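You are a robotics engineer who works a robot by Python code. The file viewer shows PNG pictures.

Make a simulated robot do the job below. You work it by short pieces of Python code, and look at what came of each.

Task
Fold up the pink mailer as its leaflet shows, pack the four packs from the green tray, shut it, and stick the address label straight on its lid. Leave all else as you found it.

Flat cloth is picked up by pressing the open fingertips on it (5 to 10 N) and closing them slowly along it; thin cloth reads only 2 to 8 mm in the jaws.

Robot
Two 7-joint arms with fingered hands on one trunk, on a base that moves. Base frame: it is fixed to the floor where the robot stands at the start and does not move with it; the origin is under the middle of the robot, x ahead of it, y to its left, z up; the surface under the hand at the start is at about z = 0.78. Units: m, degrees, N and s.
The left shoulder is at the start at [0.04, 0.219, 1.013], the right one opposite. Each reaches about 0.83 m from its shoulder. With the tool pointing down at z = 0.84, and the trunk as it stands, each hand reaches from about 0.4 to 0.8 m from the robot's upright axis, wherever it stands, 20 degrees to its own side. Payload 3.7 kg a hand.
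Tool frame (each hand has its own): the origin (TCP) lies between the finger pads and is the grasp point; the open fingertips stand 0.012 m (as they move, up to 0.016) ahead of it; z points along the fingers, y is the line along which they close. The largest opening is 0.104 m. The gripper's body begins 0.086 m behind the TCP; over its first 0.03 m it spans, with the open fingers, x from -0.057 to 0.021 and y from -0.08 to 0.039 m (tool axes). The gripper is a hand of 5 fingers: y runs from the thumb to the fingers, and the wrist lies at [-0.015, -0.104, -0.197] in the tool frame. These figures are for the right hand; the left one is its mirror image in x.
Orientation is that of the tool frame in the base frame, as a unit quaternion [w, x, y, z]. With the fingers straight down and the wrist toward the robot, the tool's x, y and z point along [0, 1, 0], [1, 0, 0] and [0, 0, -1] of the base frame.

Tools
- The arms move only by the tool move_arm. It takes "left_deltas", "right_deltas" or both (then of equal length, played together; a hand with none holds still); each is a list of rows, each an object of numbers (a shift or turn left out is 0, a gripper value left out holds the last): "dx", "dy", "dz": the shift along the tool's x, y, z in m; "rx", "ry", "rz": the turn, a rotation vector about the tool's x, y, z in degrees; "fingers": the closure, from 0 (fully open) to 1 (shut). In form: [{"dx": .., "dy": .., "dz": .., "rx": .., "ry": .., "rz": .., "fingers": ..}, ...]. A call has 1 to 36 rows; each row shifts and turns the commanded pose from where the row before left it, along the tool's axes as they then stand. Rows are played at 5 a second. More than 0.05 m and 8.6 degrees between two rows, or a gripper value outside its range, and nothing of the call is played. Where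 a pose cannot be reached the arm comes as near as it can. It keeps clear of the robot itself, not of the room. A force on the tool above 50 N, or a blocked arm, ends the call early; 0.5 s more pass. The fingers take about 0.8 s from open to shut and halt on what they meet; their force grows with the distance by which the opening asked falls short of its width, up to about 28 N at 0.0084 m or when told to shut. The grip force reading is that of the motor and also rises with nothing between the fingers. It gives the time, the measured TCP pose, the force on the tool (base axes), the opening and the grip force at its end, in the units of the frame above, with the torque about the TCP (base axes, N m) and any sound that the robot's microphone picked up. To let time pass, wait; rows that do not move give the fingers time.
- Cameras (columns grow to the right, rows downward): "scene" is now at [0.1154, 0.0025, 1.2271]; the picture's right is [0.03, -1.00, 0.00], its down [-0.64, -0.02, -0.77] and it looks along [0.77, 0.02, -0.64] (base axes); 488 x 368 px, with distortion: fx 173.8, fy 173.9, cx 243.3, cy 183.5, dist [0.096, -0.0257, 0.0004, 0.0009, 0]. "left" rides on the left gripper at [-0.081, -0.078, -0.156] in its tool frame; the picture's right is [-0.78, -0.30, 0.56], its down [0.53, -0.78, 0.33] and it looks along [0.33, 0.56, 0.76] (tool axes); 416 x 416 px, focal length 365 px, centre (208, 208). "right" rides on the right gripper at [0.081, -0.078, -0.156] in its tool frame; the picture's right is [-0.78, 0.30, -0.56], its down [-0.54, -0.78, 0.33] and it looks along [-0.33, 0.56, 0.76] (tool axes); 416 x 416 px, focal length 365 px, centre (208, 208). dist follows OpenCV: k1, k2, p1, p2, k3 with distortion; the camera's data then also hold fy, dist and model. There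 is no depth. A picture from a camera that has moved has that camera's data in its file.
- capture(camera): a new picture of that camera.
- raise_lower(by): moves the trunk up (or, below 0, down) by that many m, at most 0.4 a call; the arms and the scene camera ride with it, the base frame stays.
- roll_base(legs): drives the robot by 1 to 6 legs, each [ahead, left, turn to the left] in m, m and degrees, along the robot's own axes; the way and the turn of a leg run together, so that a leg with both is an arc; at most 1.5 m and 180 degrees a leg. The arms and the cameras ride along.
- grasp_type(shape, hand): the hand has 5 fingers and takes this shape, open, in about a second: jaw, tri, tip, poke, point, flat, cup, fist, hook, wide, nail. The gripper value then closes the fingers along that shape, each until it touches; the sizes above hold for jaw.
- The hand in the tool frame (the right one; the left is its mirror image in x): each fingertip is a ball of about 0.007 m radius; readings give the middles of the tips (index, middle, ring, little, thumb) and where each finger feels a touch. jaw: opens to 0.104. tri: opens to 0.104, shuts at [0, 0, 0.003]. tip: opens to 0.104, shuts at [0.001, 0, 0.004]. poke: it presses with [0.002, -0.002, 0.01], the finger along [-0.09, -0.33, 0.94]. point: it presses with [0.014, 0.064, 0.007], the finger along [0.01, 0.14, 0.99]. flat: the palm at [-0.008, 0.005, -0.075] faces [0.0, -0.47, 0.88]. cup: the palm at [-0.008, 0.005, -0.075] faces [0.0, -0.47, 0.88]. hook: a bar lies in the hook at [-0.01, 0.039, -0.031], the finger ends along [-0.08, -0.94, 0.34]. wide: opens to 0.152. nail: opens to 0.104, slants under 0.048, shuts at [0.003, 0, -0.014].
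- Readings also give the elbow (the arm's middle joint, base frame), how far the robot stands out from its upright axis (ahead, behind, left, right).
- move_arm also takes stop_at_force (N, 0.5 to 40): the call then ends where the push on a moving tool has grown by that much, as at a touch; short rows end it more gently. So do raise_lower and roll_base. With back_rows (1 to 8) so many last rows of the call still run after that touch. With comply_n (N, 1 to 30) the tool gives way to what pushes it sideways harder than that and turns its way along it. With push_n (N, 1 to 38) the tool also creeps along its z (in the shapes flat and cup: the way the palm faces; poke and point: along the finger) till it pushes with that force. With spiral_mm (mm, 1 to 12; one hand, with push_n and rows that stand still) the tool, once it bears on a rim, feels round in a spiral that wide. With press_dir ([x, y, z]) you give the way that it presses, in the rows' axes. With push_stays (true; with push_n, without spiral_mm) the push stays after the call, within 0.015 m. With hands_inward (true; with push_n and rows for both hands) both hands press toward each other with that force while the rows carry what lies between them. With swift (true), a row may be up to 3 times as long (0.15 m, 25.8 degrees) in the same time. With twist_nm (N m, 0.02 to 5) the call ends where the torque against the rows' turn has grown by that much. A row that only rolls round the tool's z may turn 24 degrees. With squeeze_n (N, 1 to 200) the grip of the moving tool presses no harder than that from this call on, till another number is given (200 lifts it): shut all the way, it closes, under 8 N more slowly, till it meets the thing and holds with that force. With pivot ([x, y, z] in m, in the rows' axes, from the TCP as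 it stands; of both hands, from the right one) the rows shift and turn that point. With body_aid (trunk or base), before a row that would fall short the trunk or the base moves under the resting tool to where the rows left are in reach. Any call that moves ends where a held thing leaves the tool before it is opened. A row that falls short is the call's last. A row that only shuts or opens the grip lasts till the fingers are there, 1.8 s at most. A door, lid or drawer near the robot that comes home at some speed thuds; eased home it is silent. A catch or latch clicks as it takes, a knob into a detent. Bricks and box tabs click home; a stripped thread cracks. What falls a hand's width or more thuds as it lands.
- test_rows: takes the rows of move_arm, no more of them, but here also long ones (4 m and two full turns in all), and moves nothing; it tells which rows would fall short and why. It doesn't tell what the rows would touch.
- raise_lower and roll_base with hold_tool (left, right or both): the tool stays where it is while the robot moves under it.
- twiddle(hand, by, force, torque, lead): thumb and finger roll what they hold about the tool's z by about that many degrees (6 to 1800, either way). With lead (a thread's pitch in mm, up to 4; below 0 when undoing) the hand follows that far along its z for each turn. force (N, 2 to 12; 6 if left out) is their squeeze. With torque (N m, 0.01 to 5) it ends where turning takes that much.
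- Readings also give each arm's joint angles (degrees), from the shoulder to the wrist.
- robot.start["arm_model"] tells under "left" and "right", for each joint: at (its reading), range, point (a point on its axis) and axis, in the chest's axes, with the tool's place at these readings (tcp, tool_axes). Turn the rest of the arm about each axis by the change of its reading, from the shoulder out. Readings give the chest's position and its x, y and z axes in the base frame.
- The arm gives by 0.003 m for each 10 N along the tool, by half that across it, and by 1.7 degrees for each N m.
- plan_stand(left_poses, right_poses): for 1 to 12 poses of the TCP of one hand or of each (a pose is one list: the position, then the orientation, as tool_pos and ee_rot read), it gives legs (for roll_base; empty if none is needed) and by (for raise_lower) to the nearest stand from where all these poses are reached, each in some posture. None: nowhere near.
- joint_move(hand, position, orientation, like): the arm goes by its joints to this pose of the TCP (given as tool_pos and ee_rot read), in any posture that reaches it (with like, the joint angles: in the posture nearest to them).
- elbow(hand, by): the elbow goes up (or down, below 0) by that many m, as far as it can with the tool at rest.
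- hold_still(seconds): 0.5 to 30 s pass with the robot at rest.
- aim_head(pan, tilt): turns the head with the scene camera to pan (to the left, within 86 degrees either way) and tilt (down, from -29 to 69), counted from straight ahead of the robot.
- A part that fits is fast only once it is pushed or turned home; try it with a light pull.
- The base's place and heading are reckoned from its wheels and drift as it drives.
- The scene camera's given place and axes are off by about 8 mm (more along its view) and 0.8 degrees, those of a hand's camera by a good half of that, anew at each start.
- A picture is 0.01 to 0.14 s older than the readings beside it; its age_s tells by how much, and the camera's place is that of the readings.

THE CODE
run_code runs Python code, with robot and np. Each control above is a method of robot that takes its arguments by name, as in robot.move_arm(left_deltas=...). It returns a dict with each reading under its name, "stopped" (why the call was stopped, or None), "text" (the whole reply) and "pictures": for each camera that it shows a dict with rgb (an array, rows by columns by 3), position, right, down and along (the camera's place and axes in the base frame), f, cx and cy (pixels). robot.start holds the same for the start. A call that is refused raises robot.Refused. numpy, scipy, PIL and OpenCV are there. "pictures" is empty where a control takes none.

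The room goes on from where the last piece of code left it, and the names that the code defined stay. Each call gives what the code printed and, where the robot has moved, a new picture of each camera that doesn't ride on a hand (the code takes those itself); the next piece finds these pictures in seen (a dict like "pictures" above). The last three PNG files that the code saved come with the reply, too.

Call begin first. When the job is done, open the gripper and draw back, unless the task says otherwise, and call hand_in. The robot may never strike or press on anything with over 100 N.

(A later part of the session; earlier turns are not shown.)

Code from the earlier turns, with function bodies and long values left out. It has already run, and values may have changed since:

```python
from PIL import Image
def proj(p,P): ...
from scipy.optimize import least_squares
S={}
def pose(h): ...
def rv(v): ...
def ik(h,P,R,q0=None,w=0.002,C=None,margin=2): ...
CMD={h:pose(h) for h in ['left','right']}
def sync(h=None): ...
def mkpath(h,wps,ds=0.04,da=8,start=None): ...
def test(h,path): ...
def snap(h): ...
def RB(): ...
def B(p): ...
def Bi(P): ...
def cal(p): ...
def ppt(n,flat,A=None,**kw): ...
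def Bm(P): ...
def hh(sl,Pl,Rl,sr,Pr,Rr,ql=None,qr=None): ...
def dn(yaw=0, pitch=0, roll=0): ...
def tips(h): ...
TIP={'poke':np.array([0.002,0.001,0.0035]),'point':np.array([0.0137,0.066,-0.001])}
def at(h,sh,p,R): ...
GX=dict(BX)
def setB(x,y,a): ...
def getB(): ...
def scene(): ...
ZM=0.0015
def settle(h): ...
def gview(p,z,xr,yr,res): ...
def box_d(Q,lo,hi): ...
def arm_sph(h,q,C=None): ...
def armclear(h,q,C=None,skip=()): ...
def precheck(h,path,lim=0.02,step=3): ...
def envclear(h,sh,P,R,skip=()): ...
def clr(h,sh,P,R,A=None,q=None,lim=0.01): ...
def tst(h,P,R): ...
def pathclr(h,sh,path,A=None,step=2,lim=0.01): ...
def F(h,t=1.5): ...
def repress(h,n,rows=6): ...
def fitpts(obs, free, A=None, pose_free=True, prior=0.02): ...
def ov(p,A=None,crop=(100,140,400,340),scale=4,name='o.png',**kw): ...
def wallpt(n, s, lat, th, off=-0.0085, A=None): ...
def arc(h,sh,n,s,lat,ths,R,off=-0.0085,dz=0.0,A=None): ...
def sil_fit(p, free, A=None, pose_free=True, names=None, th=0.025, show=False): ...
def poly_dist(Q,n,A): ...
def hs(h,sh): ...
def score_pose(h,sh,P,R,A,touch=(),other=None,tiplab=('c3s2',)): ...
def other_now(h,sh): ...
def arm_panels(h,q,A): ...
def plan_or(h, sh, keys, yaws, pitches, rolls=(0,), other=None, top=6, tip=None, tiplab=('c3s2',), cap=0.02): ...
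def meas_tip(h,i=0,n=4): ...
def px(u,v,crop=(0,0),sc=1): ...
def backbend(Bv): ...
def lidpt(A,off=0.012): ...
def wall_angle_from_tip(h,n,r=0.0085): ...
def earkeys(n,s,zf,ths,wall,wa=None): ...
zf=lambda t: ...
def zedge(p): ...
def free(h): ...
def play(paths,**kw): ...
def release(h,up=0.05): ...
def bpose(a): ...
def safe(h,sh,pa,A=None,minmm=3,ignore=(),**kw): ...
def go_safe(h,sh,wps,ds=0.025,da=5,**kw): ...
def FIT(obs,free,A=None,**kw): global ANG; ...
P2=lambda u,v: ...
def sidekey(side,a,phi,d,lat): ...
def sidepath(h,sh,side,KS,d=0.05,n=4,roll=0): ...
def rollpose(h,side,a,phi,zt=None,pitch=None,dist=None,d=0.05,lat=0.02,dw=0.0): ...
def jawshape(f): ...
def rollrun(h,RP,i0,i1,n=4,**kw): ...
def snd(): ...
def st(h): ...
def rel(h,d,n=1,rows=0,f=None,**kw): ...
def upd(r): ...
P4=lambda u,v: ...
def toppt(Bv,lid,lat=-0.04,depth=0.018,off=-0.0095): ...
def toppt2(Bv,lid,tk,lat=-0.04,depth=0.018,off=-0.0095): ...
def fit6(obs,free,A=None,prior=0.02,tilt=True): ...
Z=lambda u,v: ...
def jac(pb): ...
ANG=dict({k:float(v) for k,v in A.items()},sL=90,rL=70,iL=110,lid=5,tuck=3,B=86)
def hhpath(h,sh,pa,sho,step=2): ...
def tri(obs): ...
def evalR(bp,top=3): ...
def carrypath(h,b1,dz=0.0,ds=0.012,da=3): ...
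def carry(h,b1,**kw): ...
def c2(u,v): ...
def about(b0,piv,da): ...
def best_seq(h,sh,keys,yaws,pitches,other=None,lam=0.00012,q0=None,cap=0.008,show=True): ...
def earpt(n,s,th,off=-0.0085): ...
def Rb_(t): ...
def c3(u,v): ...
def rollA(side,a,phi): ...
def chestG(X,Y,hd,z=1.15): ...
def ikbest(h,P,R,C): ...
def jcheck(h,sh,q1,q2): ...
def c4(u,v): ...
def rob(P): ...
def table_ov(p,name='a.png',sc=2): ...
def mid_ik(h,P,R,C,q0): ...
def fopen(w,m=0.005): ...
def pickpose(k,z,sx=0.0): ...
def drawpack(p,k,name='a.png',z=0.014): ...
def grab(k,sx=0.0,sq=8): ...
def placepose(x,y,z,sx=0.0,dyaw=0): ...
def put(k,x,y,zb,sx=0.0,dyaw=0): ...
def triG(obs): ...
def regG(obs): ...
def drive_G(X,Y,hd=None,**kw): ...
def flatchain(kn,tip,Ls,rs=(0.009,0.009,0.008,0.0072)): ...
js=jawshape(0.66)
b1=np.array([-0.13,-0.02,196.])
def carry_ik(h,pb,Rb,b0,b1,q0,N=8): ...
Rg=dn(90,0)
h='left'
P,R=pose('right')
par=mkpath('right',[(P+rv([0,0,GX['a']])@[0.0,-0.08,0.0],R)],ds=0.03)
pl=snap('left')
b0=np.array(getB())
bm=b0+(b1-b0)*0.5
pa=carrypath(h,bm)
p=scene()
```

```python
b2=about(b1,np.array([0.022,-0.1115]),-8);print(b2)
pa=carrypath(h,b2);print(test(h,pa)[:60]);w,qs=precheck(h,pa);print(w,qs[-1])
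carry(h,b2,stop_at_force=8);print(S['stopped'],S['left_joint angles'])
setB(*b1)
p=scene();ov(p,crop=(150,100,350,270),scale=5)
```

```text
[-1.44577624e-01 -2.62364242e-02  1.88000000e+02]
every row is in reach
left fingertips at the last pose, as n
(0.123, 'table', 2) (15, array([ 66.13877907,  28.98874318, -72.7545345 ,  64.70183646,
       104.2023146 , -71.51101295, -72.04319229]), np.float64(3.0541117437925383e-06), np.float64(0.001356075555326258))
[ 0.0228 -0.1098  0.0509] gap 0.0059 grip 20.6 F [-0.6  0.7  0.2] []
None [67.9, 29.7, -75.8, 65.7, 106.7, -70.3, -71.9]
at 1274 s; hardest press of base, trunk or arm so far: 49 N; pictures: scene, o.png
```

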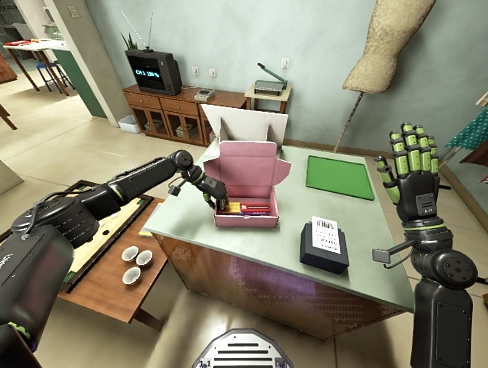

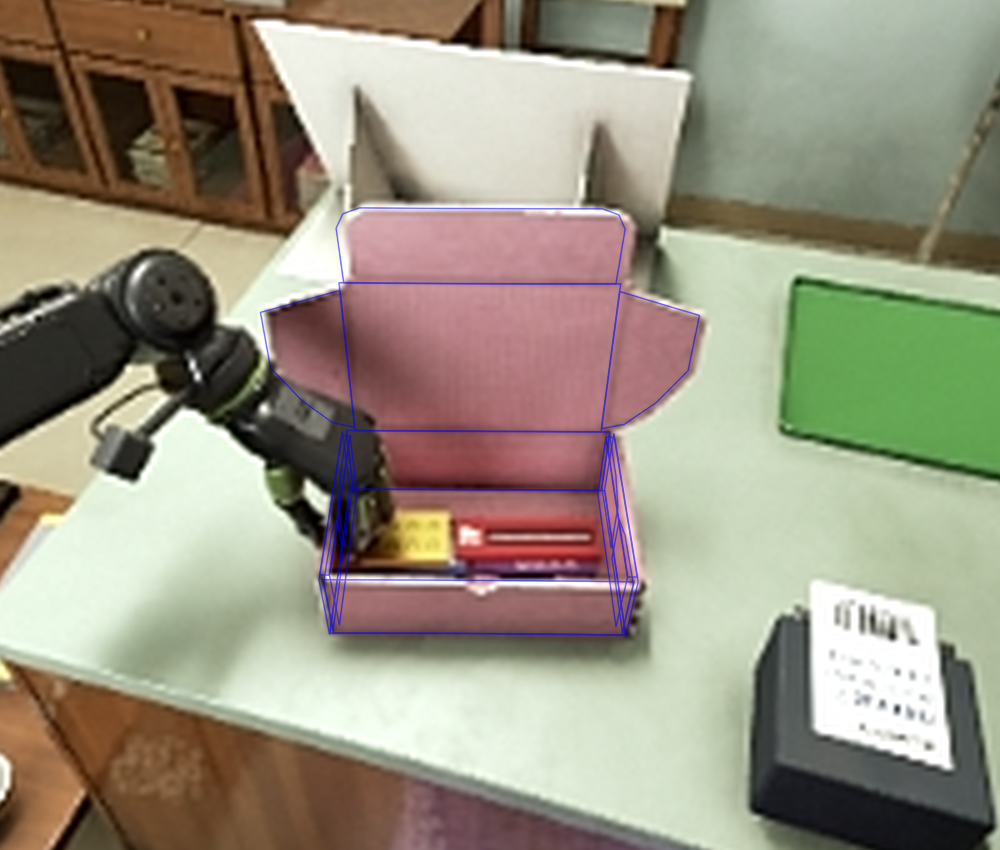

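```python
s,lab=hs('right','flat');n_=np.array([0,-0.47,0.88]);n_/=np.linalg.norm(n_);u_=np.array([0,n_[2],-n_[1]]);p0=TIP['palm']
for a,l in zip(s,lab):
    d=a[:3]-p0
    if d@n_+a[3]>-0.012: print(l,'x %.3f u %.3f n %.3f r %.3f'%(a[0],d@u_,d@n_,a[3]),end=' | ')
print();print((np.array(S['right_fingertips'])-p0)@np.array([[1,0,0],u_,n_]).T)
Image.fromarray(p['rgb'][130:240,195:305]).resize((1100,1100),Image.BICUBIC).save('z.png')
pr=snap('right');ov(pr,crop=None,scale=2,name='r.png')
```

```text
c0s0 x -0.008 u 0.040 n -0.020 r 0.009 | c0s0 x -0.009 u 0.049 n -0.019 r 0.009 | c0s0 x -0.009 u 0.057 n -0.018 r 0.009 | c0s0 x -0.009 u 0.066 n -0.016 r 0.009 | c0s0 x -0.009 u 0.074 n -0.015 r 0.009 | c0s1 x -0.009 u 0.074 n -0.015 r 0.009 | c0s1 x -0.010 u 0.083 n -0.012 r 0.009 | c0s1 x -0.010 u 0.092 n -0.009 r 0.008 | c0s1 x -0.010 u 0.100 n -0.006 r 0.008 | c0s2 x -0.010 u 0.100 n -0.006 r 0.008 | c0s2 x -0.010 u 0.108 n -0.001 r 0.008 | c0s2 x -0.010 u 0.115 n 0.003 r 0.007 | c1s0 x -0.029 u 0.043 n -0.020 r 0.009 | c1s0 x -0.030 u 0.051 n -0.018 r 0.009 | c1s0 x -0.030 u 0.059 n -0.017 r 0.009 | c1s0 x -0.031 u 0.067 n -0.015 r 0.009 | c1s1 x -0.031 u 0.067 n -0.015 r 0.009 | c1s1 x -0.031 u 0.075 n -0.012 r 0.009 | c1s1 x -0.032 u 0.083 n -0.008 r 0.008 | c1s1 x -0.032 u 0.091 n -0.005 r 0.008 | c1s2 x -0.032 u 0.091 n -0.005 r 0.008 | c1s2 x -0.033 u 0.097 n -0.000 r 0.008 | c1s2 x -0.033 u 0.104 n 0.004 r 0.007 | c2s0 x -0.049 u 0.035 n -0.021 r 0.009 | c2s0 x -0.050 u 0.043 n -0.019 r 0.009 | c2s0 x -0.051 u 0.051 n -0.016 r 0.009 | c2s1 x -0.051 u 0.051 n -0.016 r 0.009 | c2s1 x -0.052 u 0.060 n -0.012 r 0.009 | c2s1 x -0.053 u 0.069 n -0.007 r 0.008 | c2s2 x -0.053 u 0.069 n -0.007 r 0.008 | c2s2 x -0.053 u 0.075 n -0.002 r 0.008 | c2s2 x -0.054 u 0.081 n 0.003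 r 0.007 | c3s0 x 0.012 u 0.024 n -0.021 r 0.009 | c3s0 x 0.012 u 0.033 n -0.019 r 0.009 | c3s0 x 0.012 u 0.042 n -0.018 r 0.009 | c3s0 x 0.012 u 0.051 n -0.017 r 0.009 | c3s0 x 0.012 u 0.060 n -0.015 r 0.009 | c3s0 x 0.011 u 0.069 n -0.014 r 0.009 | c3s1 x 0.011 u 0.069 n -0.014 r 0.009 | c3s1 x 0.011 u 0.076 n -0.011 r 0.009 | c3s1 x 0.011 u 0.084 n -0.008 r 0.008 | c3s1 x 0.011 u 0.091 n -0.005 r 0.008 | c3s2 x 0.011 u 0.091 n -0.005 r 0.008 | c3s2 x 0.011 u 0.097 n -0.001 r 0.008 | c3s2 x 0.011 u 0.103 n 0.003 r 0.007 | c4s0 x 0.008 u -0.039 n -0.005 r 0.016 | c4s0 x 0.011 u -0.031 n -0.005 r 0.015 | c4s0 x 0.014 u -0.023 n -0.004 r 0.014 | c4s0 x 0.016 u -0.014 n -0.003 r 0.014 | c4s0 x 0.019 u -0.006 n -0.003 r 0.013 | c4s0 x 0.022 u 0.002 n -0.002 r 0.012 | c4s1 x 0.022 u 0.002 n -0.002 r 0.012 | c4s1 x 0.025 u 0.011 n -0.002 r 0.011 | c4s1 x 0.028 u 0.020 n -0.001 r 0.010 | c4s1 x 0.031 u 0.028 n -0.001 r 0.010 | c4s1 x 0.034 u 0.037 n -0.001 r 0.009 | c4s2 x 0.034 u 0.037 n -0.001 r 0.009 | c4s2 x 0.038 u 0.048 n 0.001 r 0.008 | c4s2 x 0.043 u 0.059 n 0.002 r 0.007 | palm x 0.008 u 0.013 n -0.024 r 0.016 | palm x 0.007 u 0.005 n -0.025 r 0.016 | palm x 0.007 u -0.004 n -0.026 r 0.017 | palm x 0.006 u -0.012 n -0.028 r 0.017 | palm x 0.005 u -0.020 n -0.029 r 0.017 | palm x -0.017 u 0.013 n -0.024 r 0.016 | palm x -0.017 u 0.005 n -0.025 r 0.016 | palm x -0.017 u -0.004 n -0.026 r 0.017 | palm x -0.017 u -0.012 n -0.028 r 0.017 | palm x -0.017 u -0.020 n -0.029 r 0.017 | palm x -0.042 u 0.013 n -0.024 r 0.016 | palm x -0.041 u 0.005 n -0.025 r 0.016 | palm x -0.040 u -0.004 n -0.026 r 0.017 | palm x -0.040 u -0.012 n -0.028 r 0.017 | palm x -0.039 u -0.020 n -0.029 r 0.017 | wrist x -0.015 u -0.089 n -0.040 r 0.038 | wrist x -0.015 u -0.098 n -0.040 r 0.039 | wrist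 x -0.015 u -0.107 n -0.040 r 0.041 | wrist x -0.015 u -0.116 n -0.040 r 0.042 | wrist x -0.015 u -0.116 n -0.040 r 0.042 | wrist x -0.015 u -0.123 n -0.043 r 0.044 | wrist x -0.015 u -0.131 n -0.047 r 0.045 | wrist x -0.015 u -0.138 n -0.050 r 0.047 | wrist x -0.015 u -0.146 n -0.053 r 0.048 | wrist x -0.015 u -0.154 n -0.056 r 0.050 | 
[[ 1.88000000e-02  1.03635831e-01  8.80070602e-04]
 [-2.30000000e-03  1.15089780e-01  2.58508210e-03]
 [-2.55000000e-02  1.06129699e-01  4.55070676e-04]
 [-4.64000000e-02  8.14125448e-02  1.29905638e-03]
 [ 4.84000000e-02  5.86529969e-02  7.71815904e-05]]
at 1274 s; hardest press of base, trunk or arm so far: 49 N; pictures: scene, z.png, r.png
```

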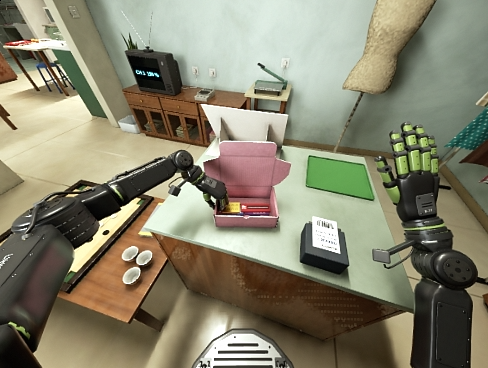

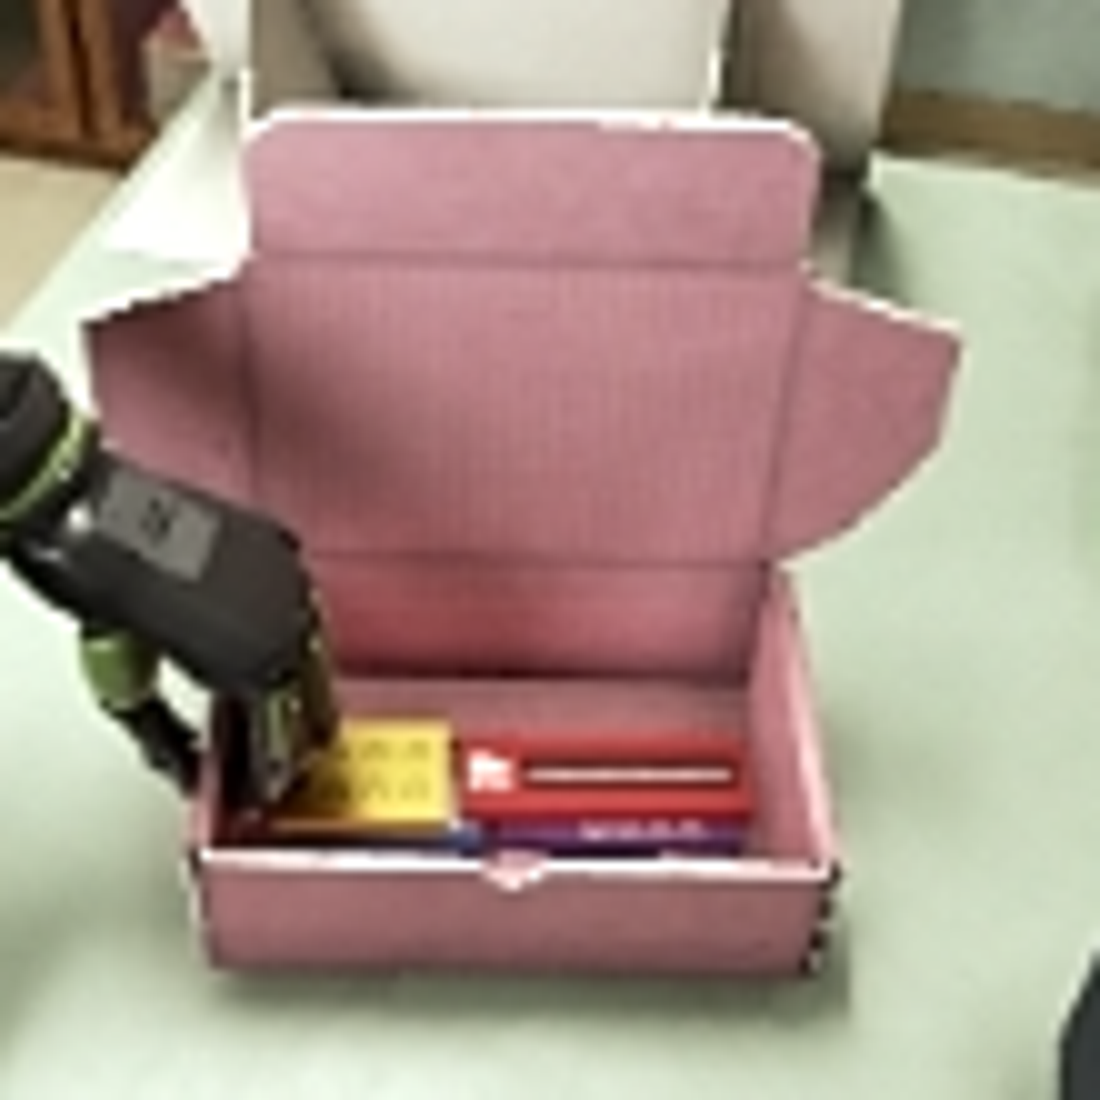

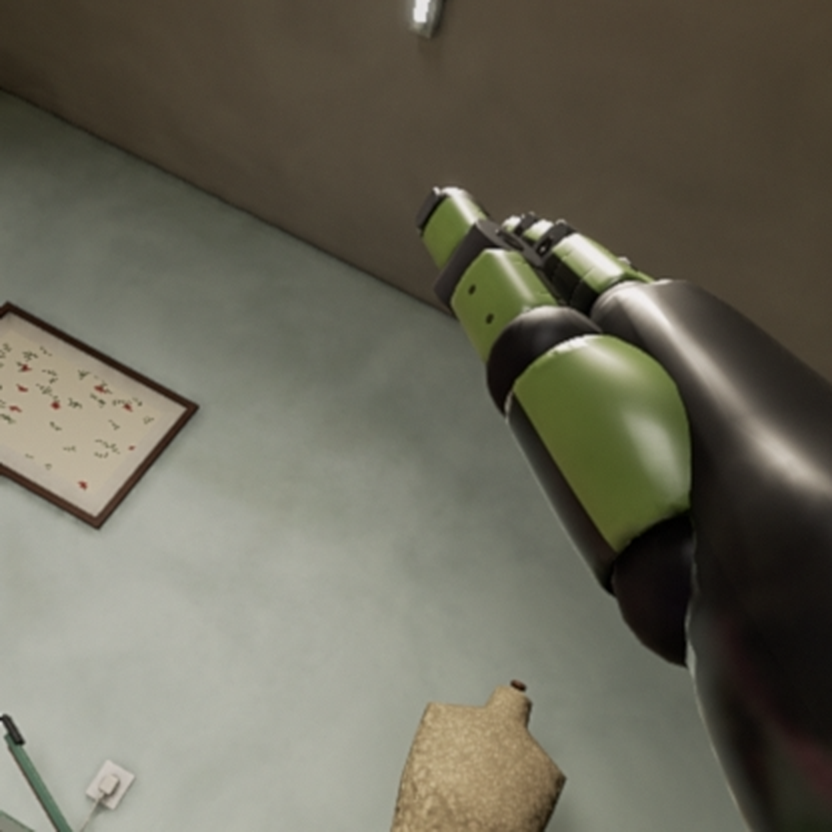

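```python
c=cal(p);q_=lambda u,v:px(u,v,(195,130),10)
FIT([(c,'lid',(-0.2895,-0.1045),q_(243,260)),(c,'lid',(-0.2895,0.1045),q_(803,265)),(c,'wR',(-0.262,-0.167),q_(83,323)),(c,'wL',(-0.262,0.167),q_(962,337)),(c,'wL',(-0.21,0.167),q_(938,440)),(c,'lid',(-0.1455,0.1045),q_(772,565)),
 (c,'F',(0.074,-0.112),q_(210,965)),(c,'F',(0.074,0.112),q_(808,973)),(c,'F',(0.1455,-0.112),q_(200,853)),(c,'F',(0.1455,0.112),q_(825,873)),(c,'tuck',(-0.355,-0.083),q_(283,117)),(c,'tuck',(-0.355,0.083),q_(778,124))],['lid','tuck'])
print(Bi(tips('left')).round(4))
print(ppt('tuck',[-0.355,0,ZM]),ppt('tuck',[-0.355,0,ZM],tuck=104),ppt('tuck',[-0.355,0,ZM],tuck=104,lid=-10))
```

```text
pose [-0.1295, -0.0236, 195.0913] {'lid': np.float64(-2.7), 'tuck': np.float64(12.7)} res [0.2 0.7 1.  0.7 1.1 1.7 2.7 1.6 0.9 0.8 0.2 1.7]
[[ 0.0315 -0.1032  0.0475]
 [ 0.0141 -0.1023  0.0484]
 [-0.0024 -0.103   0.0511]
 [-0.0169 -0.1012  0.0633]
 [ 0.0233 -0.1216  0.0475]]
[-0.08251254  0.          0.28125544] [-0.02607304  0.          0.20648356] [-0.04334798  0.          0.21188328]
at 1274 s; hardest press of base, trunk or arm so far: 49 N; pictures: none, as the robot has not moved
```

```python
h='right'
TIP['thumbf']=p0+np.array([0.040,0,0])+0.02*u_+0.008*n_
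def tuckpose(a,lid=None,y=0.03,off=0.0):
    lid=ANG['lid'] if lid is None else lid
    tip=ppt('tuck',[-0.355,y,ZM],tuck=a,lid=lid);tau=np.interp(a,[12,60,104],[-3,12,24])
    return at('right','thumbf',tip+[0,0,off],dn(180,28+tau))
print(Bi(pose(h)[0]),S['right_joint angles'])
pa0=mkpath(h,[(tuckpose(12.7,off=0.06)[0]+RB()@[0.08,0.08,0],dn(180,40)),tuckpose(12.7,off=0.05),tuckpose(12.7,off=0.015)],ds=0.03,da=6)
print(pathclr(h,'flat',pa0,lim=0.03),hhpath(h,'flat',pa0,('jaw0','jaw1',0.95)));w,qs=precheck(h,pa0);print(w,[(i,q.round().tolist(),round(e,4)) for i,q,e,_ in qs]);print(test(h,pa0)[:200])
q=qs[-1][1]
for a in (12.7,30,50,70,90,104):
    P,R=tuckpose(a);q,e1,e2=ik(h,P,R,q0=q,w=0.02);print(a,q.round().tolist(),round(e1,4),clr(h,'flat',P,R,dict(ANG,tuck=a),q,lim=0.02),hh(('jaw0','jaw1',0.95),*pose('left'),'flat',P,R,S['left_joint angles'],q))
```

```text
[0.08933441 0.30647307 0.3142    ] [-7.9, 13.5, 26.6, 129.0, 102.8, -23.2, -76.9]
{'tuck': (12, 'c4s1', 13)} (153, 'wrist', 'cam', 13)
(0.091, 'disp', 13) [(2, [9.0, -13.0, 25.0, 136.0, 43.0, -51.0, -44.0], np.float64(0.0)), (5, [19.0, -22.0, 10.0, 133.0, 4.0, -63.0, -28.0], np.float64(0.0)), (8, [30.0, -22.0, -1.0, 118.0, -19.0, -74.0, -10.0], np.float64(0.0)), (11, [45.0, -22.0, -4.0, 95.0, -24.0, -78.0, 2.0], np.float64(0.0)), (13, [40.0, -22.0, -4.0, 95.0, -24.0, -74.0, 3.0], np.float64(0.0))]
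every row is in reach
right fingertips at the last pose, as now bent (base frame): [[0.728, 0.075, 1.078], [0.738, 0.051, 1.077], [0.727, 0.03, 1.078], [0.7, 0.01, 1.079], [0.686, 0.107, 1.081]]
12.7 [38.0, -21.0, -5.0, 94.0, -23.0, -72.0, 4.0] 0.0 {'tuck': (-3, 'c4s1')} (143, 'wrist', 'cam')
30 [32.0, -20.0, -8.0, 100.0, -24.0, -66.0, 5.0] 0.0 {'tuck': (-3, 'c4s1')} (139, 'wrist', 'cam')
50 [25.0, -19.0, -10.0, 104.0, -25.0, -58.0, 6.0] 0.0 {'tuck': (-3, 'c4s1')} (134, 'palm', 'cam')
70 [18.0, -18.0, -12.0, 106.0, -27.0, -47.0, 9.0] 0.0 {'tuck': (-3, 'c4s1')} (116, 'palm', 'cam')
90 [13.0, -17.0, -12.0, 104.0, -31.0, -35.0, 13.0] 0.0 {'tuck': (-3, 'c4s1')} (96, 'palm', 'cam')
104 [11.0, -18.0, -10.0, 100.0, -34.0, -26.0, 15.0] 0.0 {'lid': (16, 'c2s2'), 'tuck': (-3, 'c4s1')} (82, 'palm', 'cam')
at 1274 s; hardest press of base, trunk or arm so far: 49 N; pictures: scene
```

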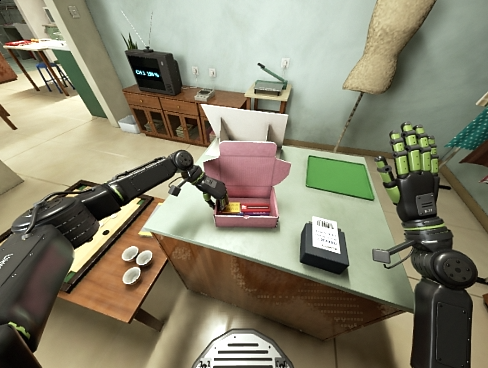

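```python
def tuckpose(a,lid=None,y=0.045,off=0.0):
    lid=ANG['lid'] if lid is None else lid
    tip=ppt('tuck',[-0.355,y,ZM],tuck=a,lid=lid);tau=np.interp(a,[12,60,104],[-3,12,24])
    return at('right','thumbf',tip+[0,0,off],dn(188,28+tau))
pa0=mkpath(h,[(tuckpose(12.7,off=0.06)[0]+RB()@[0.06,0.10,0],dn(195,40)),tuckpose(12.7,off=0.05),tuckpose(12.7,off=0.015)],ds=0.03,da=6)
print(test(h,pa0)[:30]);safe(h,'flat',pa0);st(h);print(S['right_joint angles'],Bi(tips(h)).round(3))
pr=snap('right');ov(pr,crop=None,scale=2,name='r.png')
p=scene();ov(p,crop=(150,80,350,250),scale=5)
```

```text
every row is in reach
right fi
[-0.0927  0.0759  0.2341] gap 0.0005 grip 0.0 F [-1.6  0.9  0.4] []
[50.0, 13.3, -33.6, 96.8, 9.5, -75.7, 30.3] [[-0.167  0.054  0.297]
 [-0.181  0.074  0.296]
 [-0.175  0.098  0.298]
 [-0.154  0.122  0.299]
 [-0.118  0.032  0.301]]
at 1279 s; hardest press of base, trunk or arm so far: 49 N; pictures: scene, r.png, o.png
```

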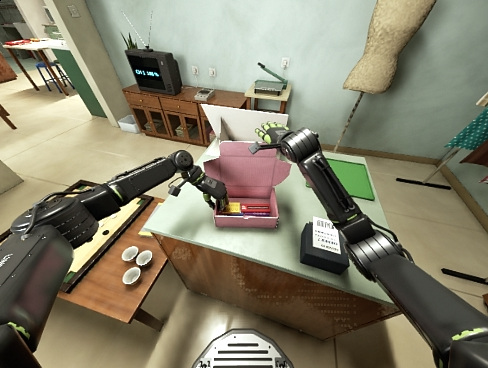

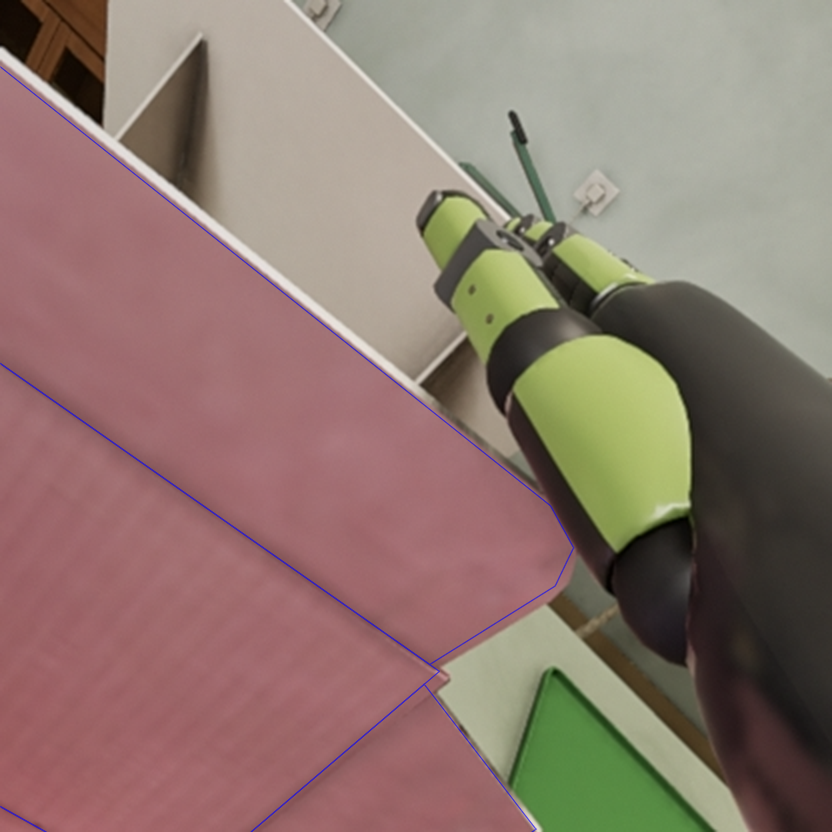

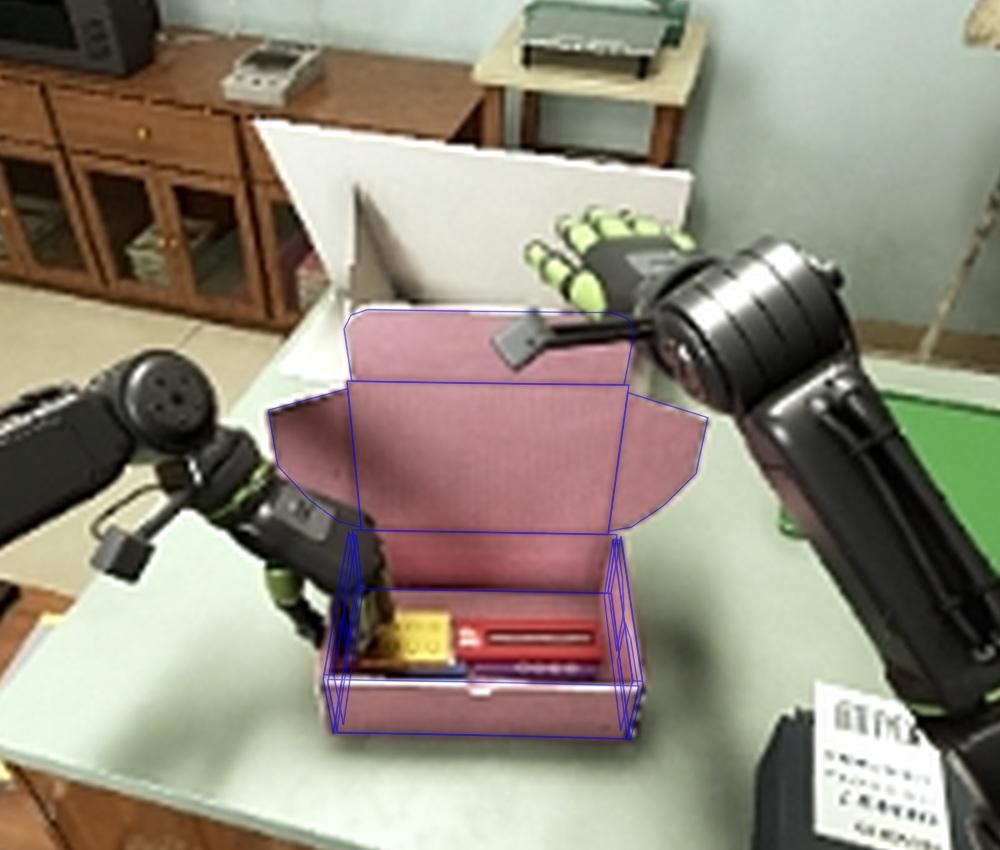

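```python
F0=np.array(S['right_ft_force'])
def Fb(h,F0): return ((np.array(S[h+'_ft_force'])-F0)@RB()).round(1)
play({h:mkpath(h,[tuckpose(12.7,off=0.0)],ds=0.004)},stop_at_force=4,quiet=True);print(S['stopped'],Fb(h,F0),S.get('right_touch'))
for a in (25,40,55):
    play({h:mkpath(h,[tuckpose(a-7),tuckpose(a)],ds=0.005,da=2)},stop_at_force=9,quiet=True);print(a,S['stopped'],Fb(h,F0),S.get('right_touch'))
    if S['stopped']:break
pr=snap('right');ov(pr,dict(ANG,tuck=a),crop=None,scale=2,name='r.png')
p=scene();ov(p,dict(ANG,tuck=a),crop=(150,80,350,250),scale=5)
```

```text
None [ 1.1 -0.   0.2] None
25 None [0.1 0.  1.6] [None, None, None, None, [0.028, 0.0229, -0.0602]]
40 None [ 1.1 -0.   7.6] [None, None, None, None, [0.0299, 0.0228, -0.0579]]
55 None [ 1.8 -0.9  8.1] [None, None, None, None, [0.0288, 0.0234, -0.0581]]
at 1285 s; hardest press of base, trunk or arm so far: 49 N; pictures: scene, r.png, o.png
```

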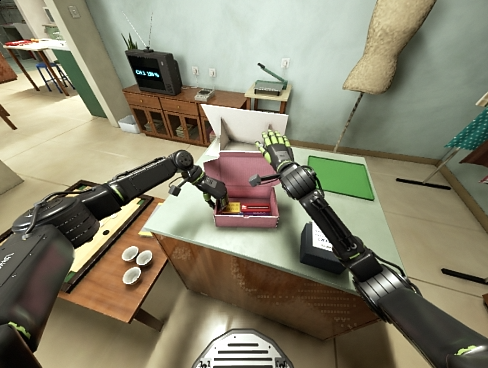

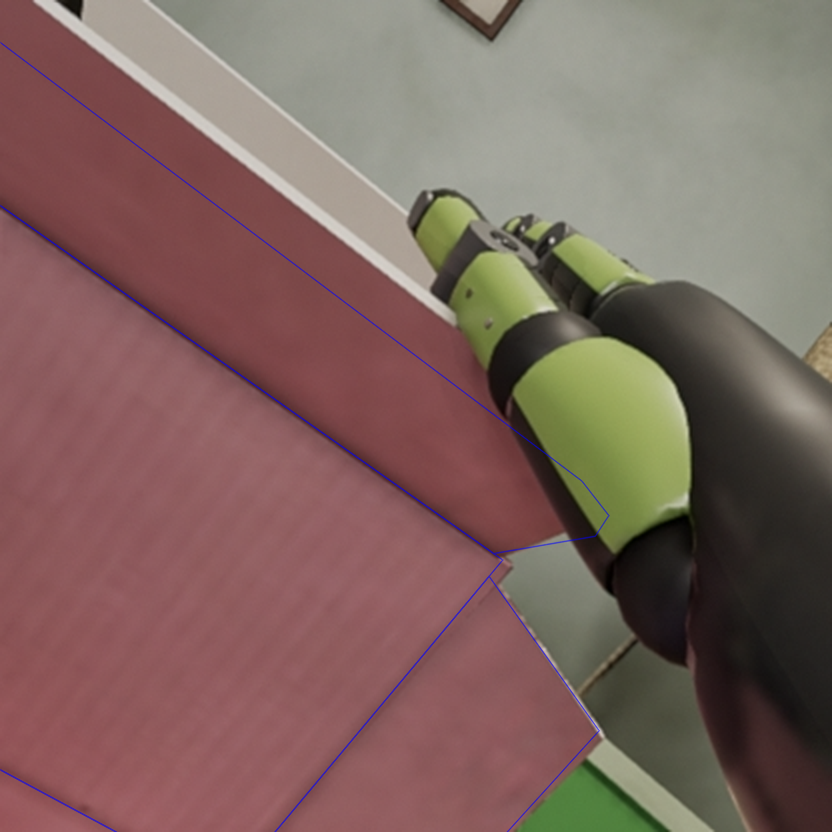

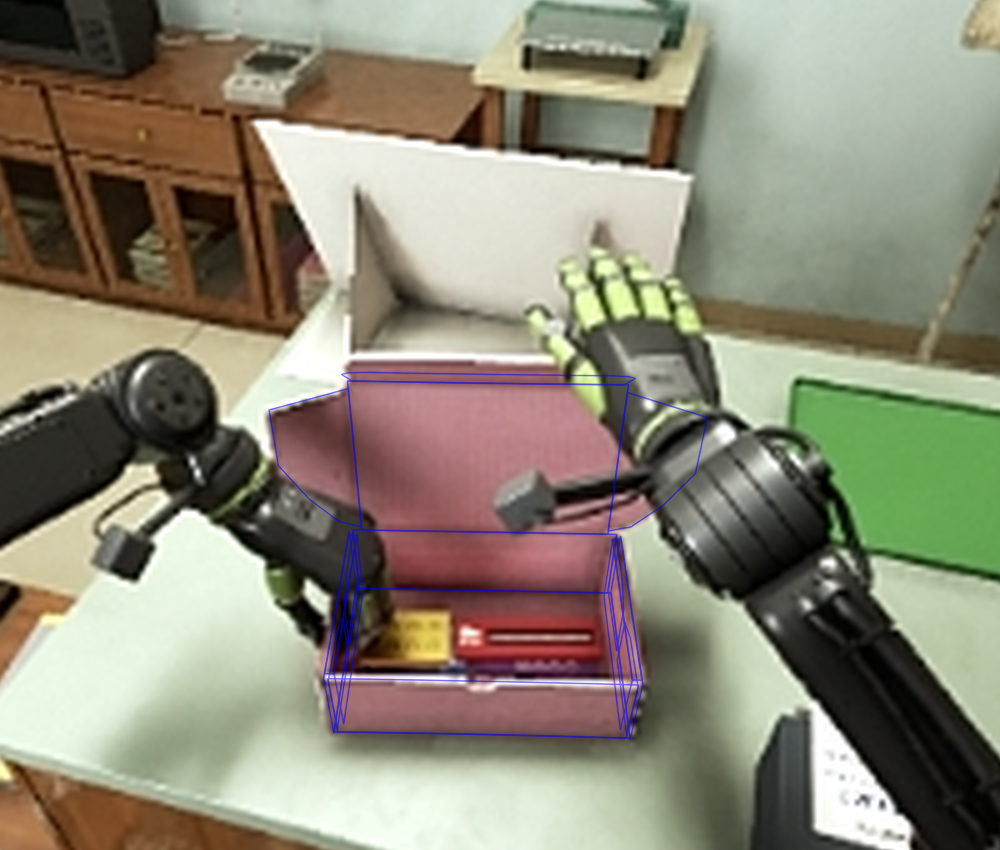

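```python
def linefit(obs,free,A=None,pose_free=False,prior=0.02,verbose=True):
    # obs: (pic,panel,flatA,flatB,[pixels on that edge]) or (pic,panel,flat,None,pixel)
    A=dict(ANG if A is None else A);a0=np.array([A[k] for k in free]);b0=np.array(getB())
    def f(x):
        A2=dict(A,**dict(zip(free,x[3:])));setB(*(x[:3] if pose_free else b0));e=[]
        for pc,n,fa,fb,us in obs:
            w=2 if pc.get('dist') is not None else 1
            fa=np.r_[fa,ZM] if len(fa)==2 else np.array(fa)
            if fb is None: e+=list((proj(pc,Bm(ppt(n,fa,A2)))-np.array(us))*w);continue
            fb=np.r_[fb,ZM] if len(fb)==2 else np.array(fb)
            L=np.array([proj(pc,Bm(ppt(n,fa+(fb-fa)*t,A2))) for t in np.linspace(0,1,9)])
            for u in us:
                u=np.array(u);m=(L[1:]+L[:-1])/2;i=np.linalg.norm(m-u,axis=1).argmin();d=L[i+1]-L[i];d/=np.linalg.norm(d);v=u-L[i];e.append((d[0]*v[1]-d[1]*v[0])*w)
        return np.r_[e,(x[3:]-a0)*prior,(x[:3]-b0)*[30,30,0.1]]
    s=least_squares(f,np.r_[b0,a0],x_scale=[.001,.001,.3]+[1]*len(free),loss='soft_l1');e=f(s.x);A.update({k:float(v) for k,v in zip(free,s.x[3:])})
    if verbose: print('pose',np.round(getB(),4).tolist(),{k:round(A[k],1) for k in free},'res',e[:-3-len(free)].round(1))
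    return A
c=cal(pr);cs=cal(p);r_=lambda u,v:px(u,v,(0,0),2);s_=lambda u,v:px(u,v,(150,80),5)
A=linefit([(c,'tuck',(-0.355,-0.083),(-0.355,0.083),[r_(45,0),r_(450,317)]),(c,'lid',(-0.2895,0.1045),None,r_(512,566)),(c,'wL',(-0.262,0.167),None,r_(602,737)),(cs,'tuck',(-0.355,-0.083),(-0.355,0.083),[s_(380,356),s_(520,360)])],['lid','tuck'],dict(ANG,tuck=45))
P,R=pose(h);print(Bi(P+R@np.array(S['right_touch'][4])),ppt('tuck',[-0.355,0.045,ZM],A))
```

```text
pose [-0.1295, -0.0236, 195.0913] {'lid': -1.0, 'tuck': 41.3} res [-0.7  0.3 -3.5  0.2  0.1  0.5  0.3  1.1]
[-0.04300689  0.0499348   0.26592046] [-0.04637531  0.045       0.2684787 ]
at 1285 s; hardest press of base, trunk or arm so far: 49 N; pictures: none, as the robot has not moved
```

```python
for a in (62,76,90):
    play({h:mkpath(h,[tuckpose(a-7,off=-0.004),tuckpose(a,off=-0.005)],ds=0.005,da=2)},stop_at_force=6,quiet=True);print(a,S['stopped'],Fb(h,F0),S.get('right_touch'))
    if S['stopped']:break
P,R=pose(h);print(Bi(P+R@np.array(S['right_touch'][4])))
pr=snap('right');ov(pr,dict(ANG,tuck=a),crop=None,scale=2,name='r.png')
p=scene();ov(p,dict(ANG,tuck=a),crop=(150,80,350,250),scale=5)
```

```text
62 None [2.5 0.2 4.2] [None, None, None, None, [0.0314, 0.023, -0.0588]]
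76 None [ 1.3 -1.3  4.5] [None, None, None, None, [0.0293, 0.0221, -0.0587]]
90 None [1.8 0.3 3.4] [None, None, None, None, [0.0325, 0.0225, -0.0577]]
[-0.02709985  0.04619398  0.22382228]
at 1289 s; hardest press of base, trunk or arm so far: 49 N; pictures: scene, r.png, o.png
```

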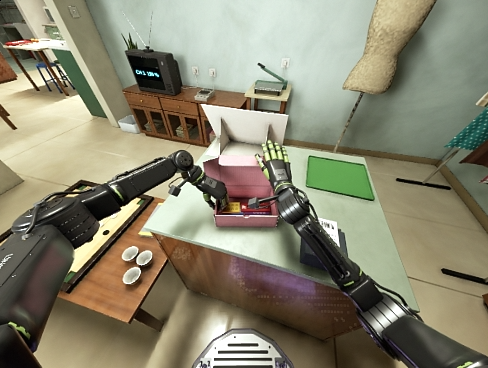

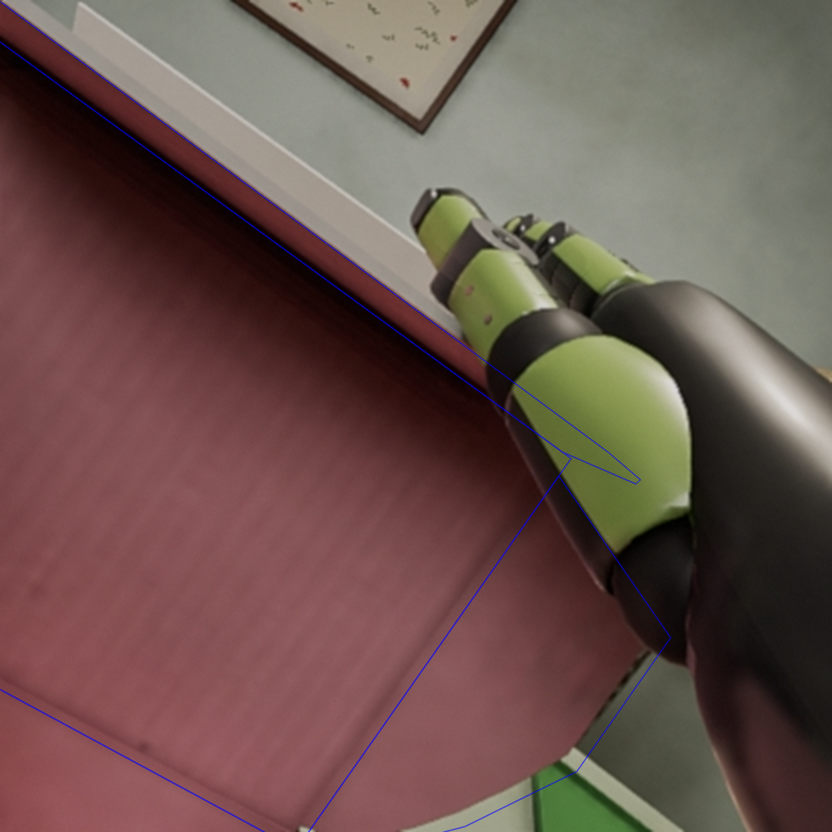

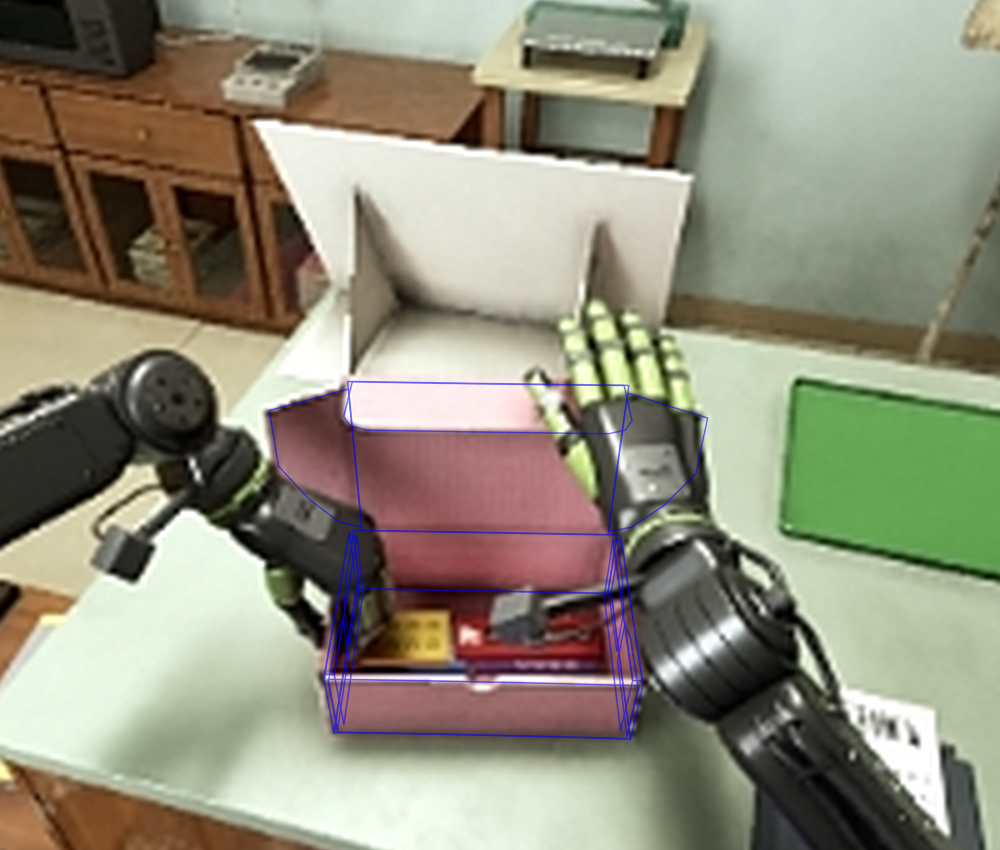

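```python
play({h:mkpath(h,[tuckpose(96,off=-0.005),tuckpose(102,off=-0.005)],ds=0.005,da=2)},stop_at_force=6,quiet=True);print(S['stopped'],Fb(h,F0),S.get('right_touch'))
upd(robot.hold_still(seconds=1.0));print(Fb(h,F0))
pr=snap('right');ov(pr,dict(ANG,tuck=102),crop=None,scale=2,name='r0.png')
play({h:mkpath(h,[tuckpose(85,off=-0.005),tuckpose(70,off=-0.003),tuckpose(70,off=0.03)],ds=0.008,da=3)},quiet=True);print(S['stopped'],Fb(h,F0),S.get('right_touch'))
go_safe(h,'flat',[(CMD[h][0]+RB()@[0.09,0.10,0.01],dn(200,40))],A=dict(ANG,tuck=65))
pr=snap('right');ov(pr,dict(ANG,tuck=68),crop=None,scale=2,name='r.png')
p=scene();ov(p,dict(ANG,tuck=68),crop=(150,80,350,250),scale=5)
```

```text
None [1.1 2.2 3.1] [None, None, None, None, [0.0311, 0.0233, -0.0577]]
[1.9 0.4 2.8]
None [ 0.7 -0.7 -0.5] None
at 1297 s; hardest press of base, trunk or arm so far: 49 N; pictures: scene, r0.png, r.png, o.png
```

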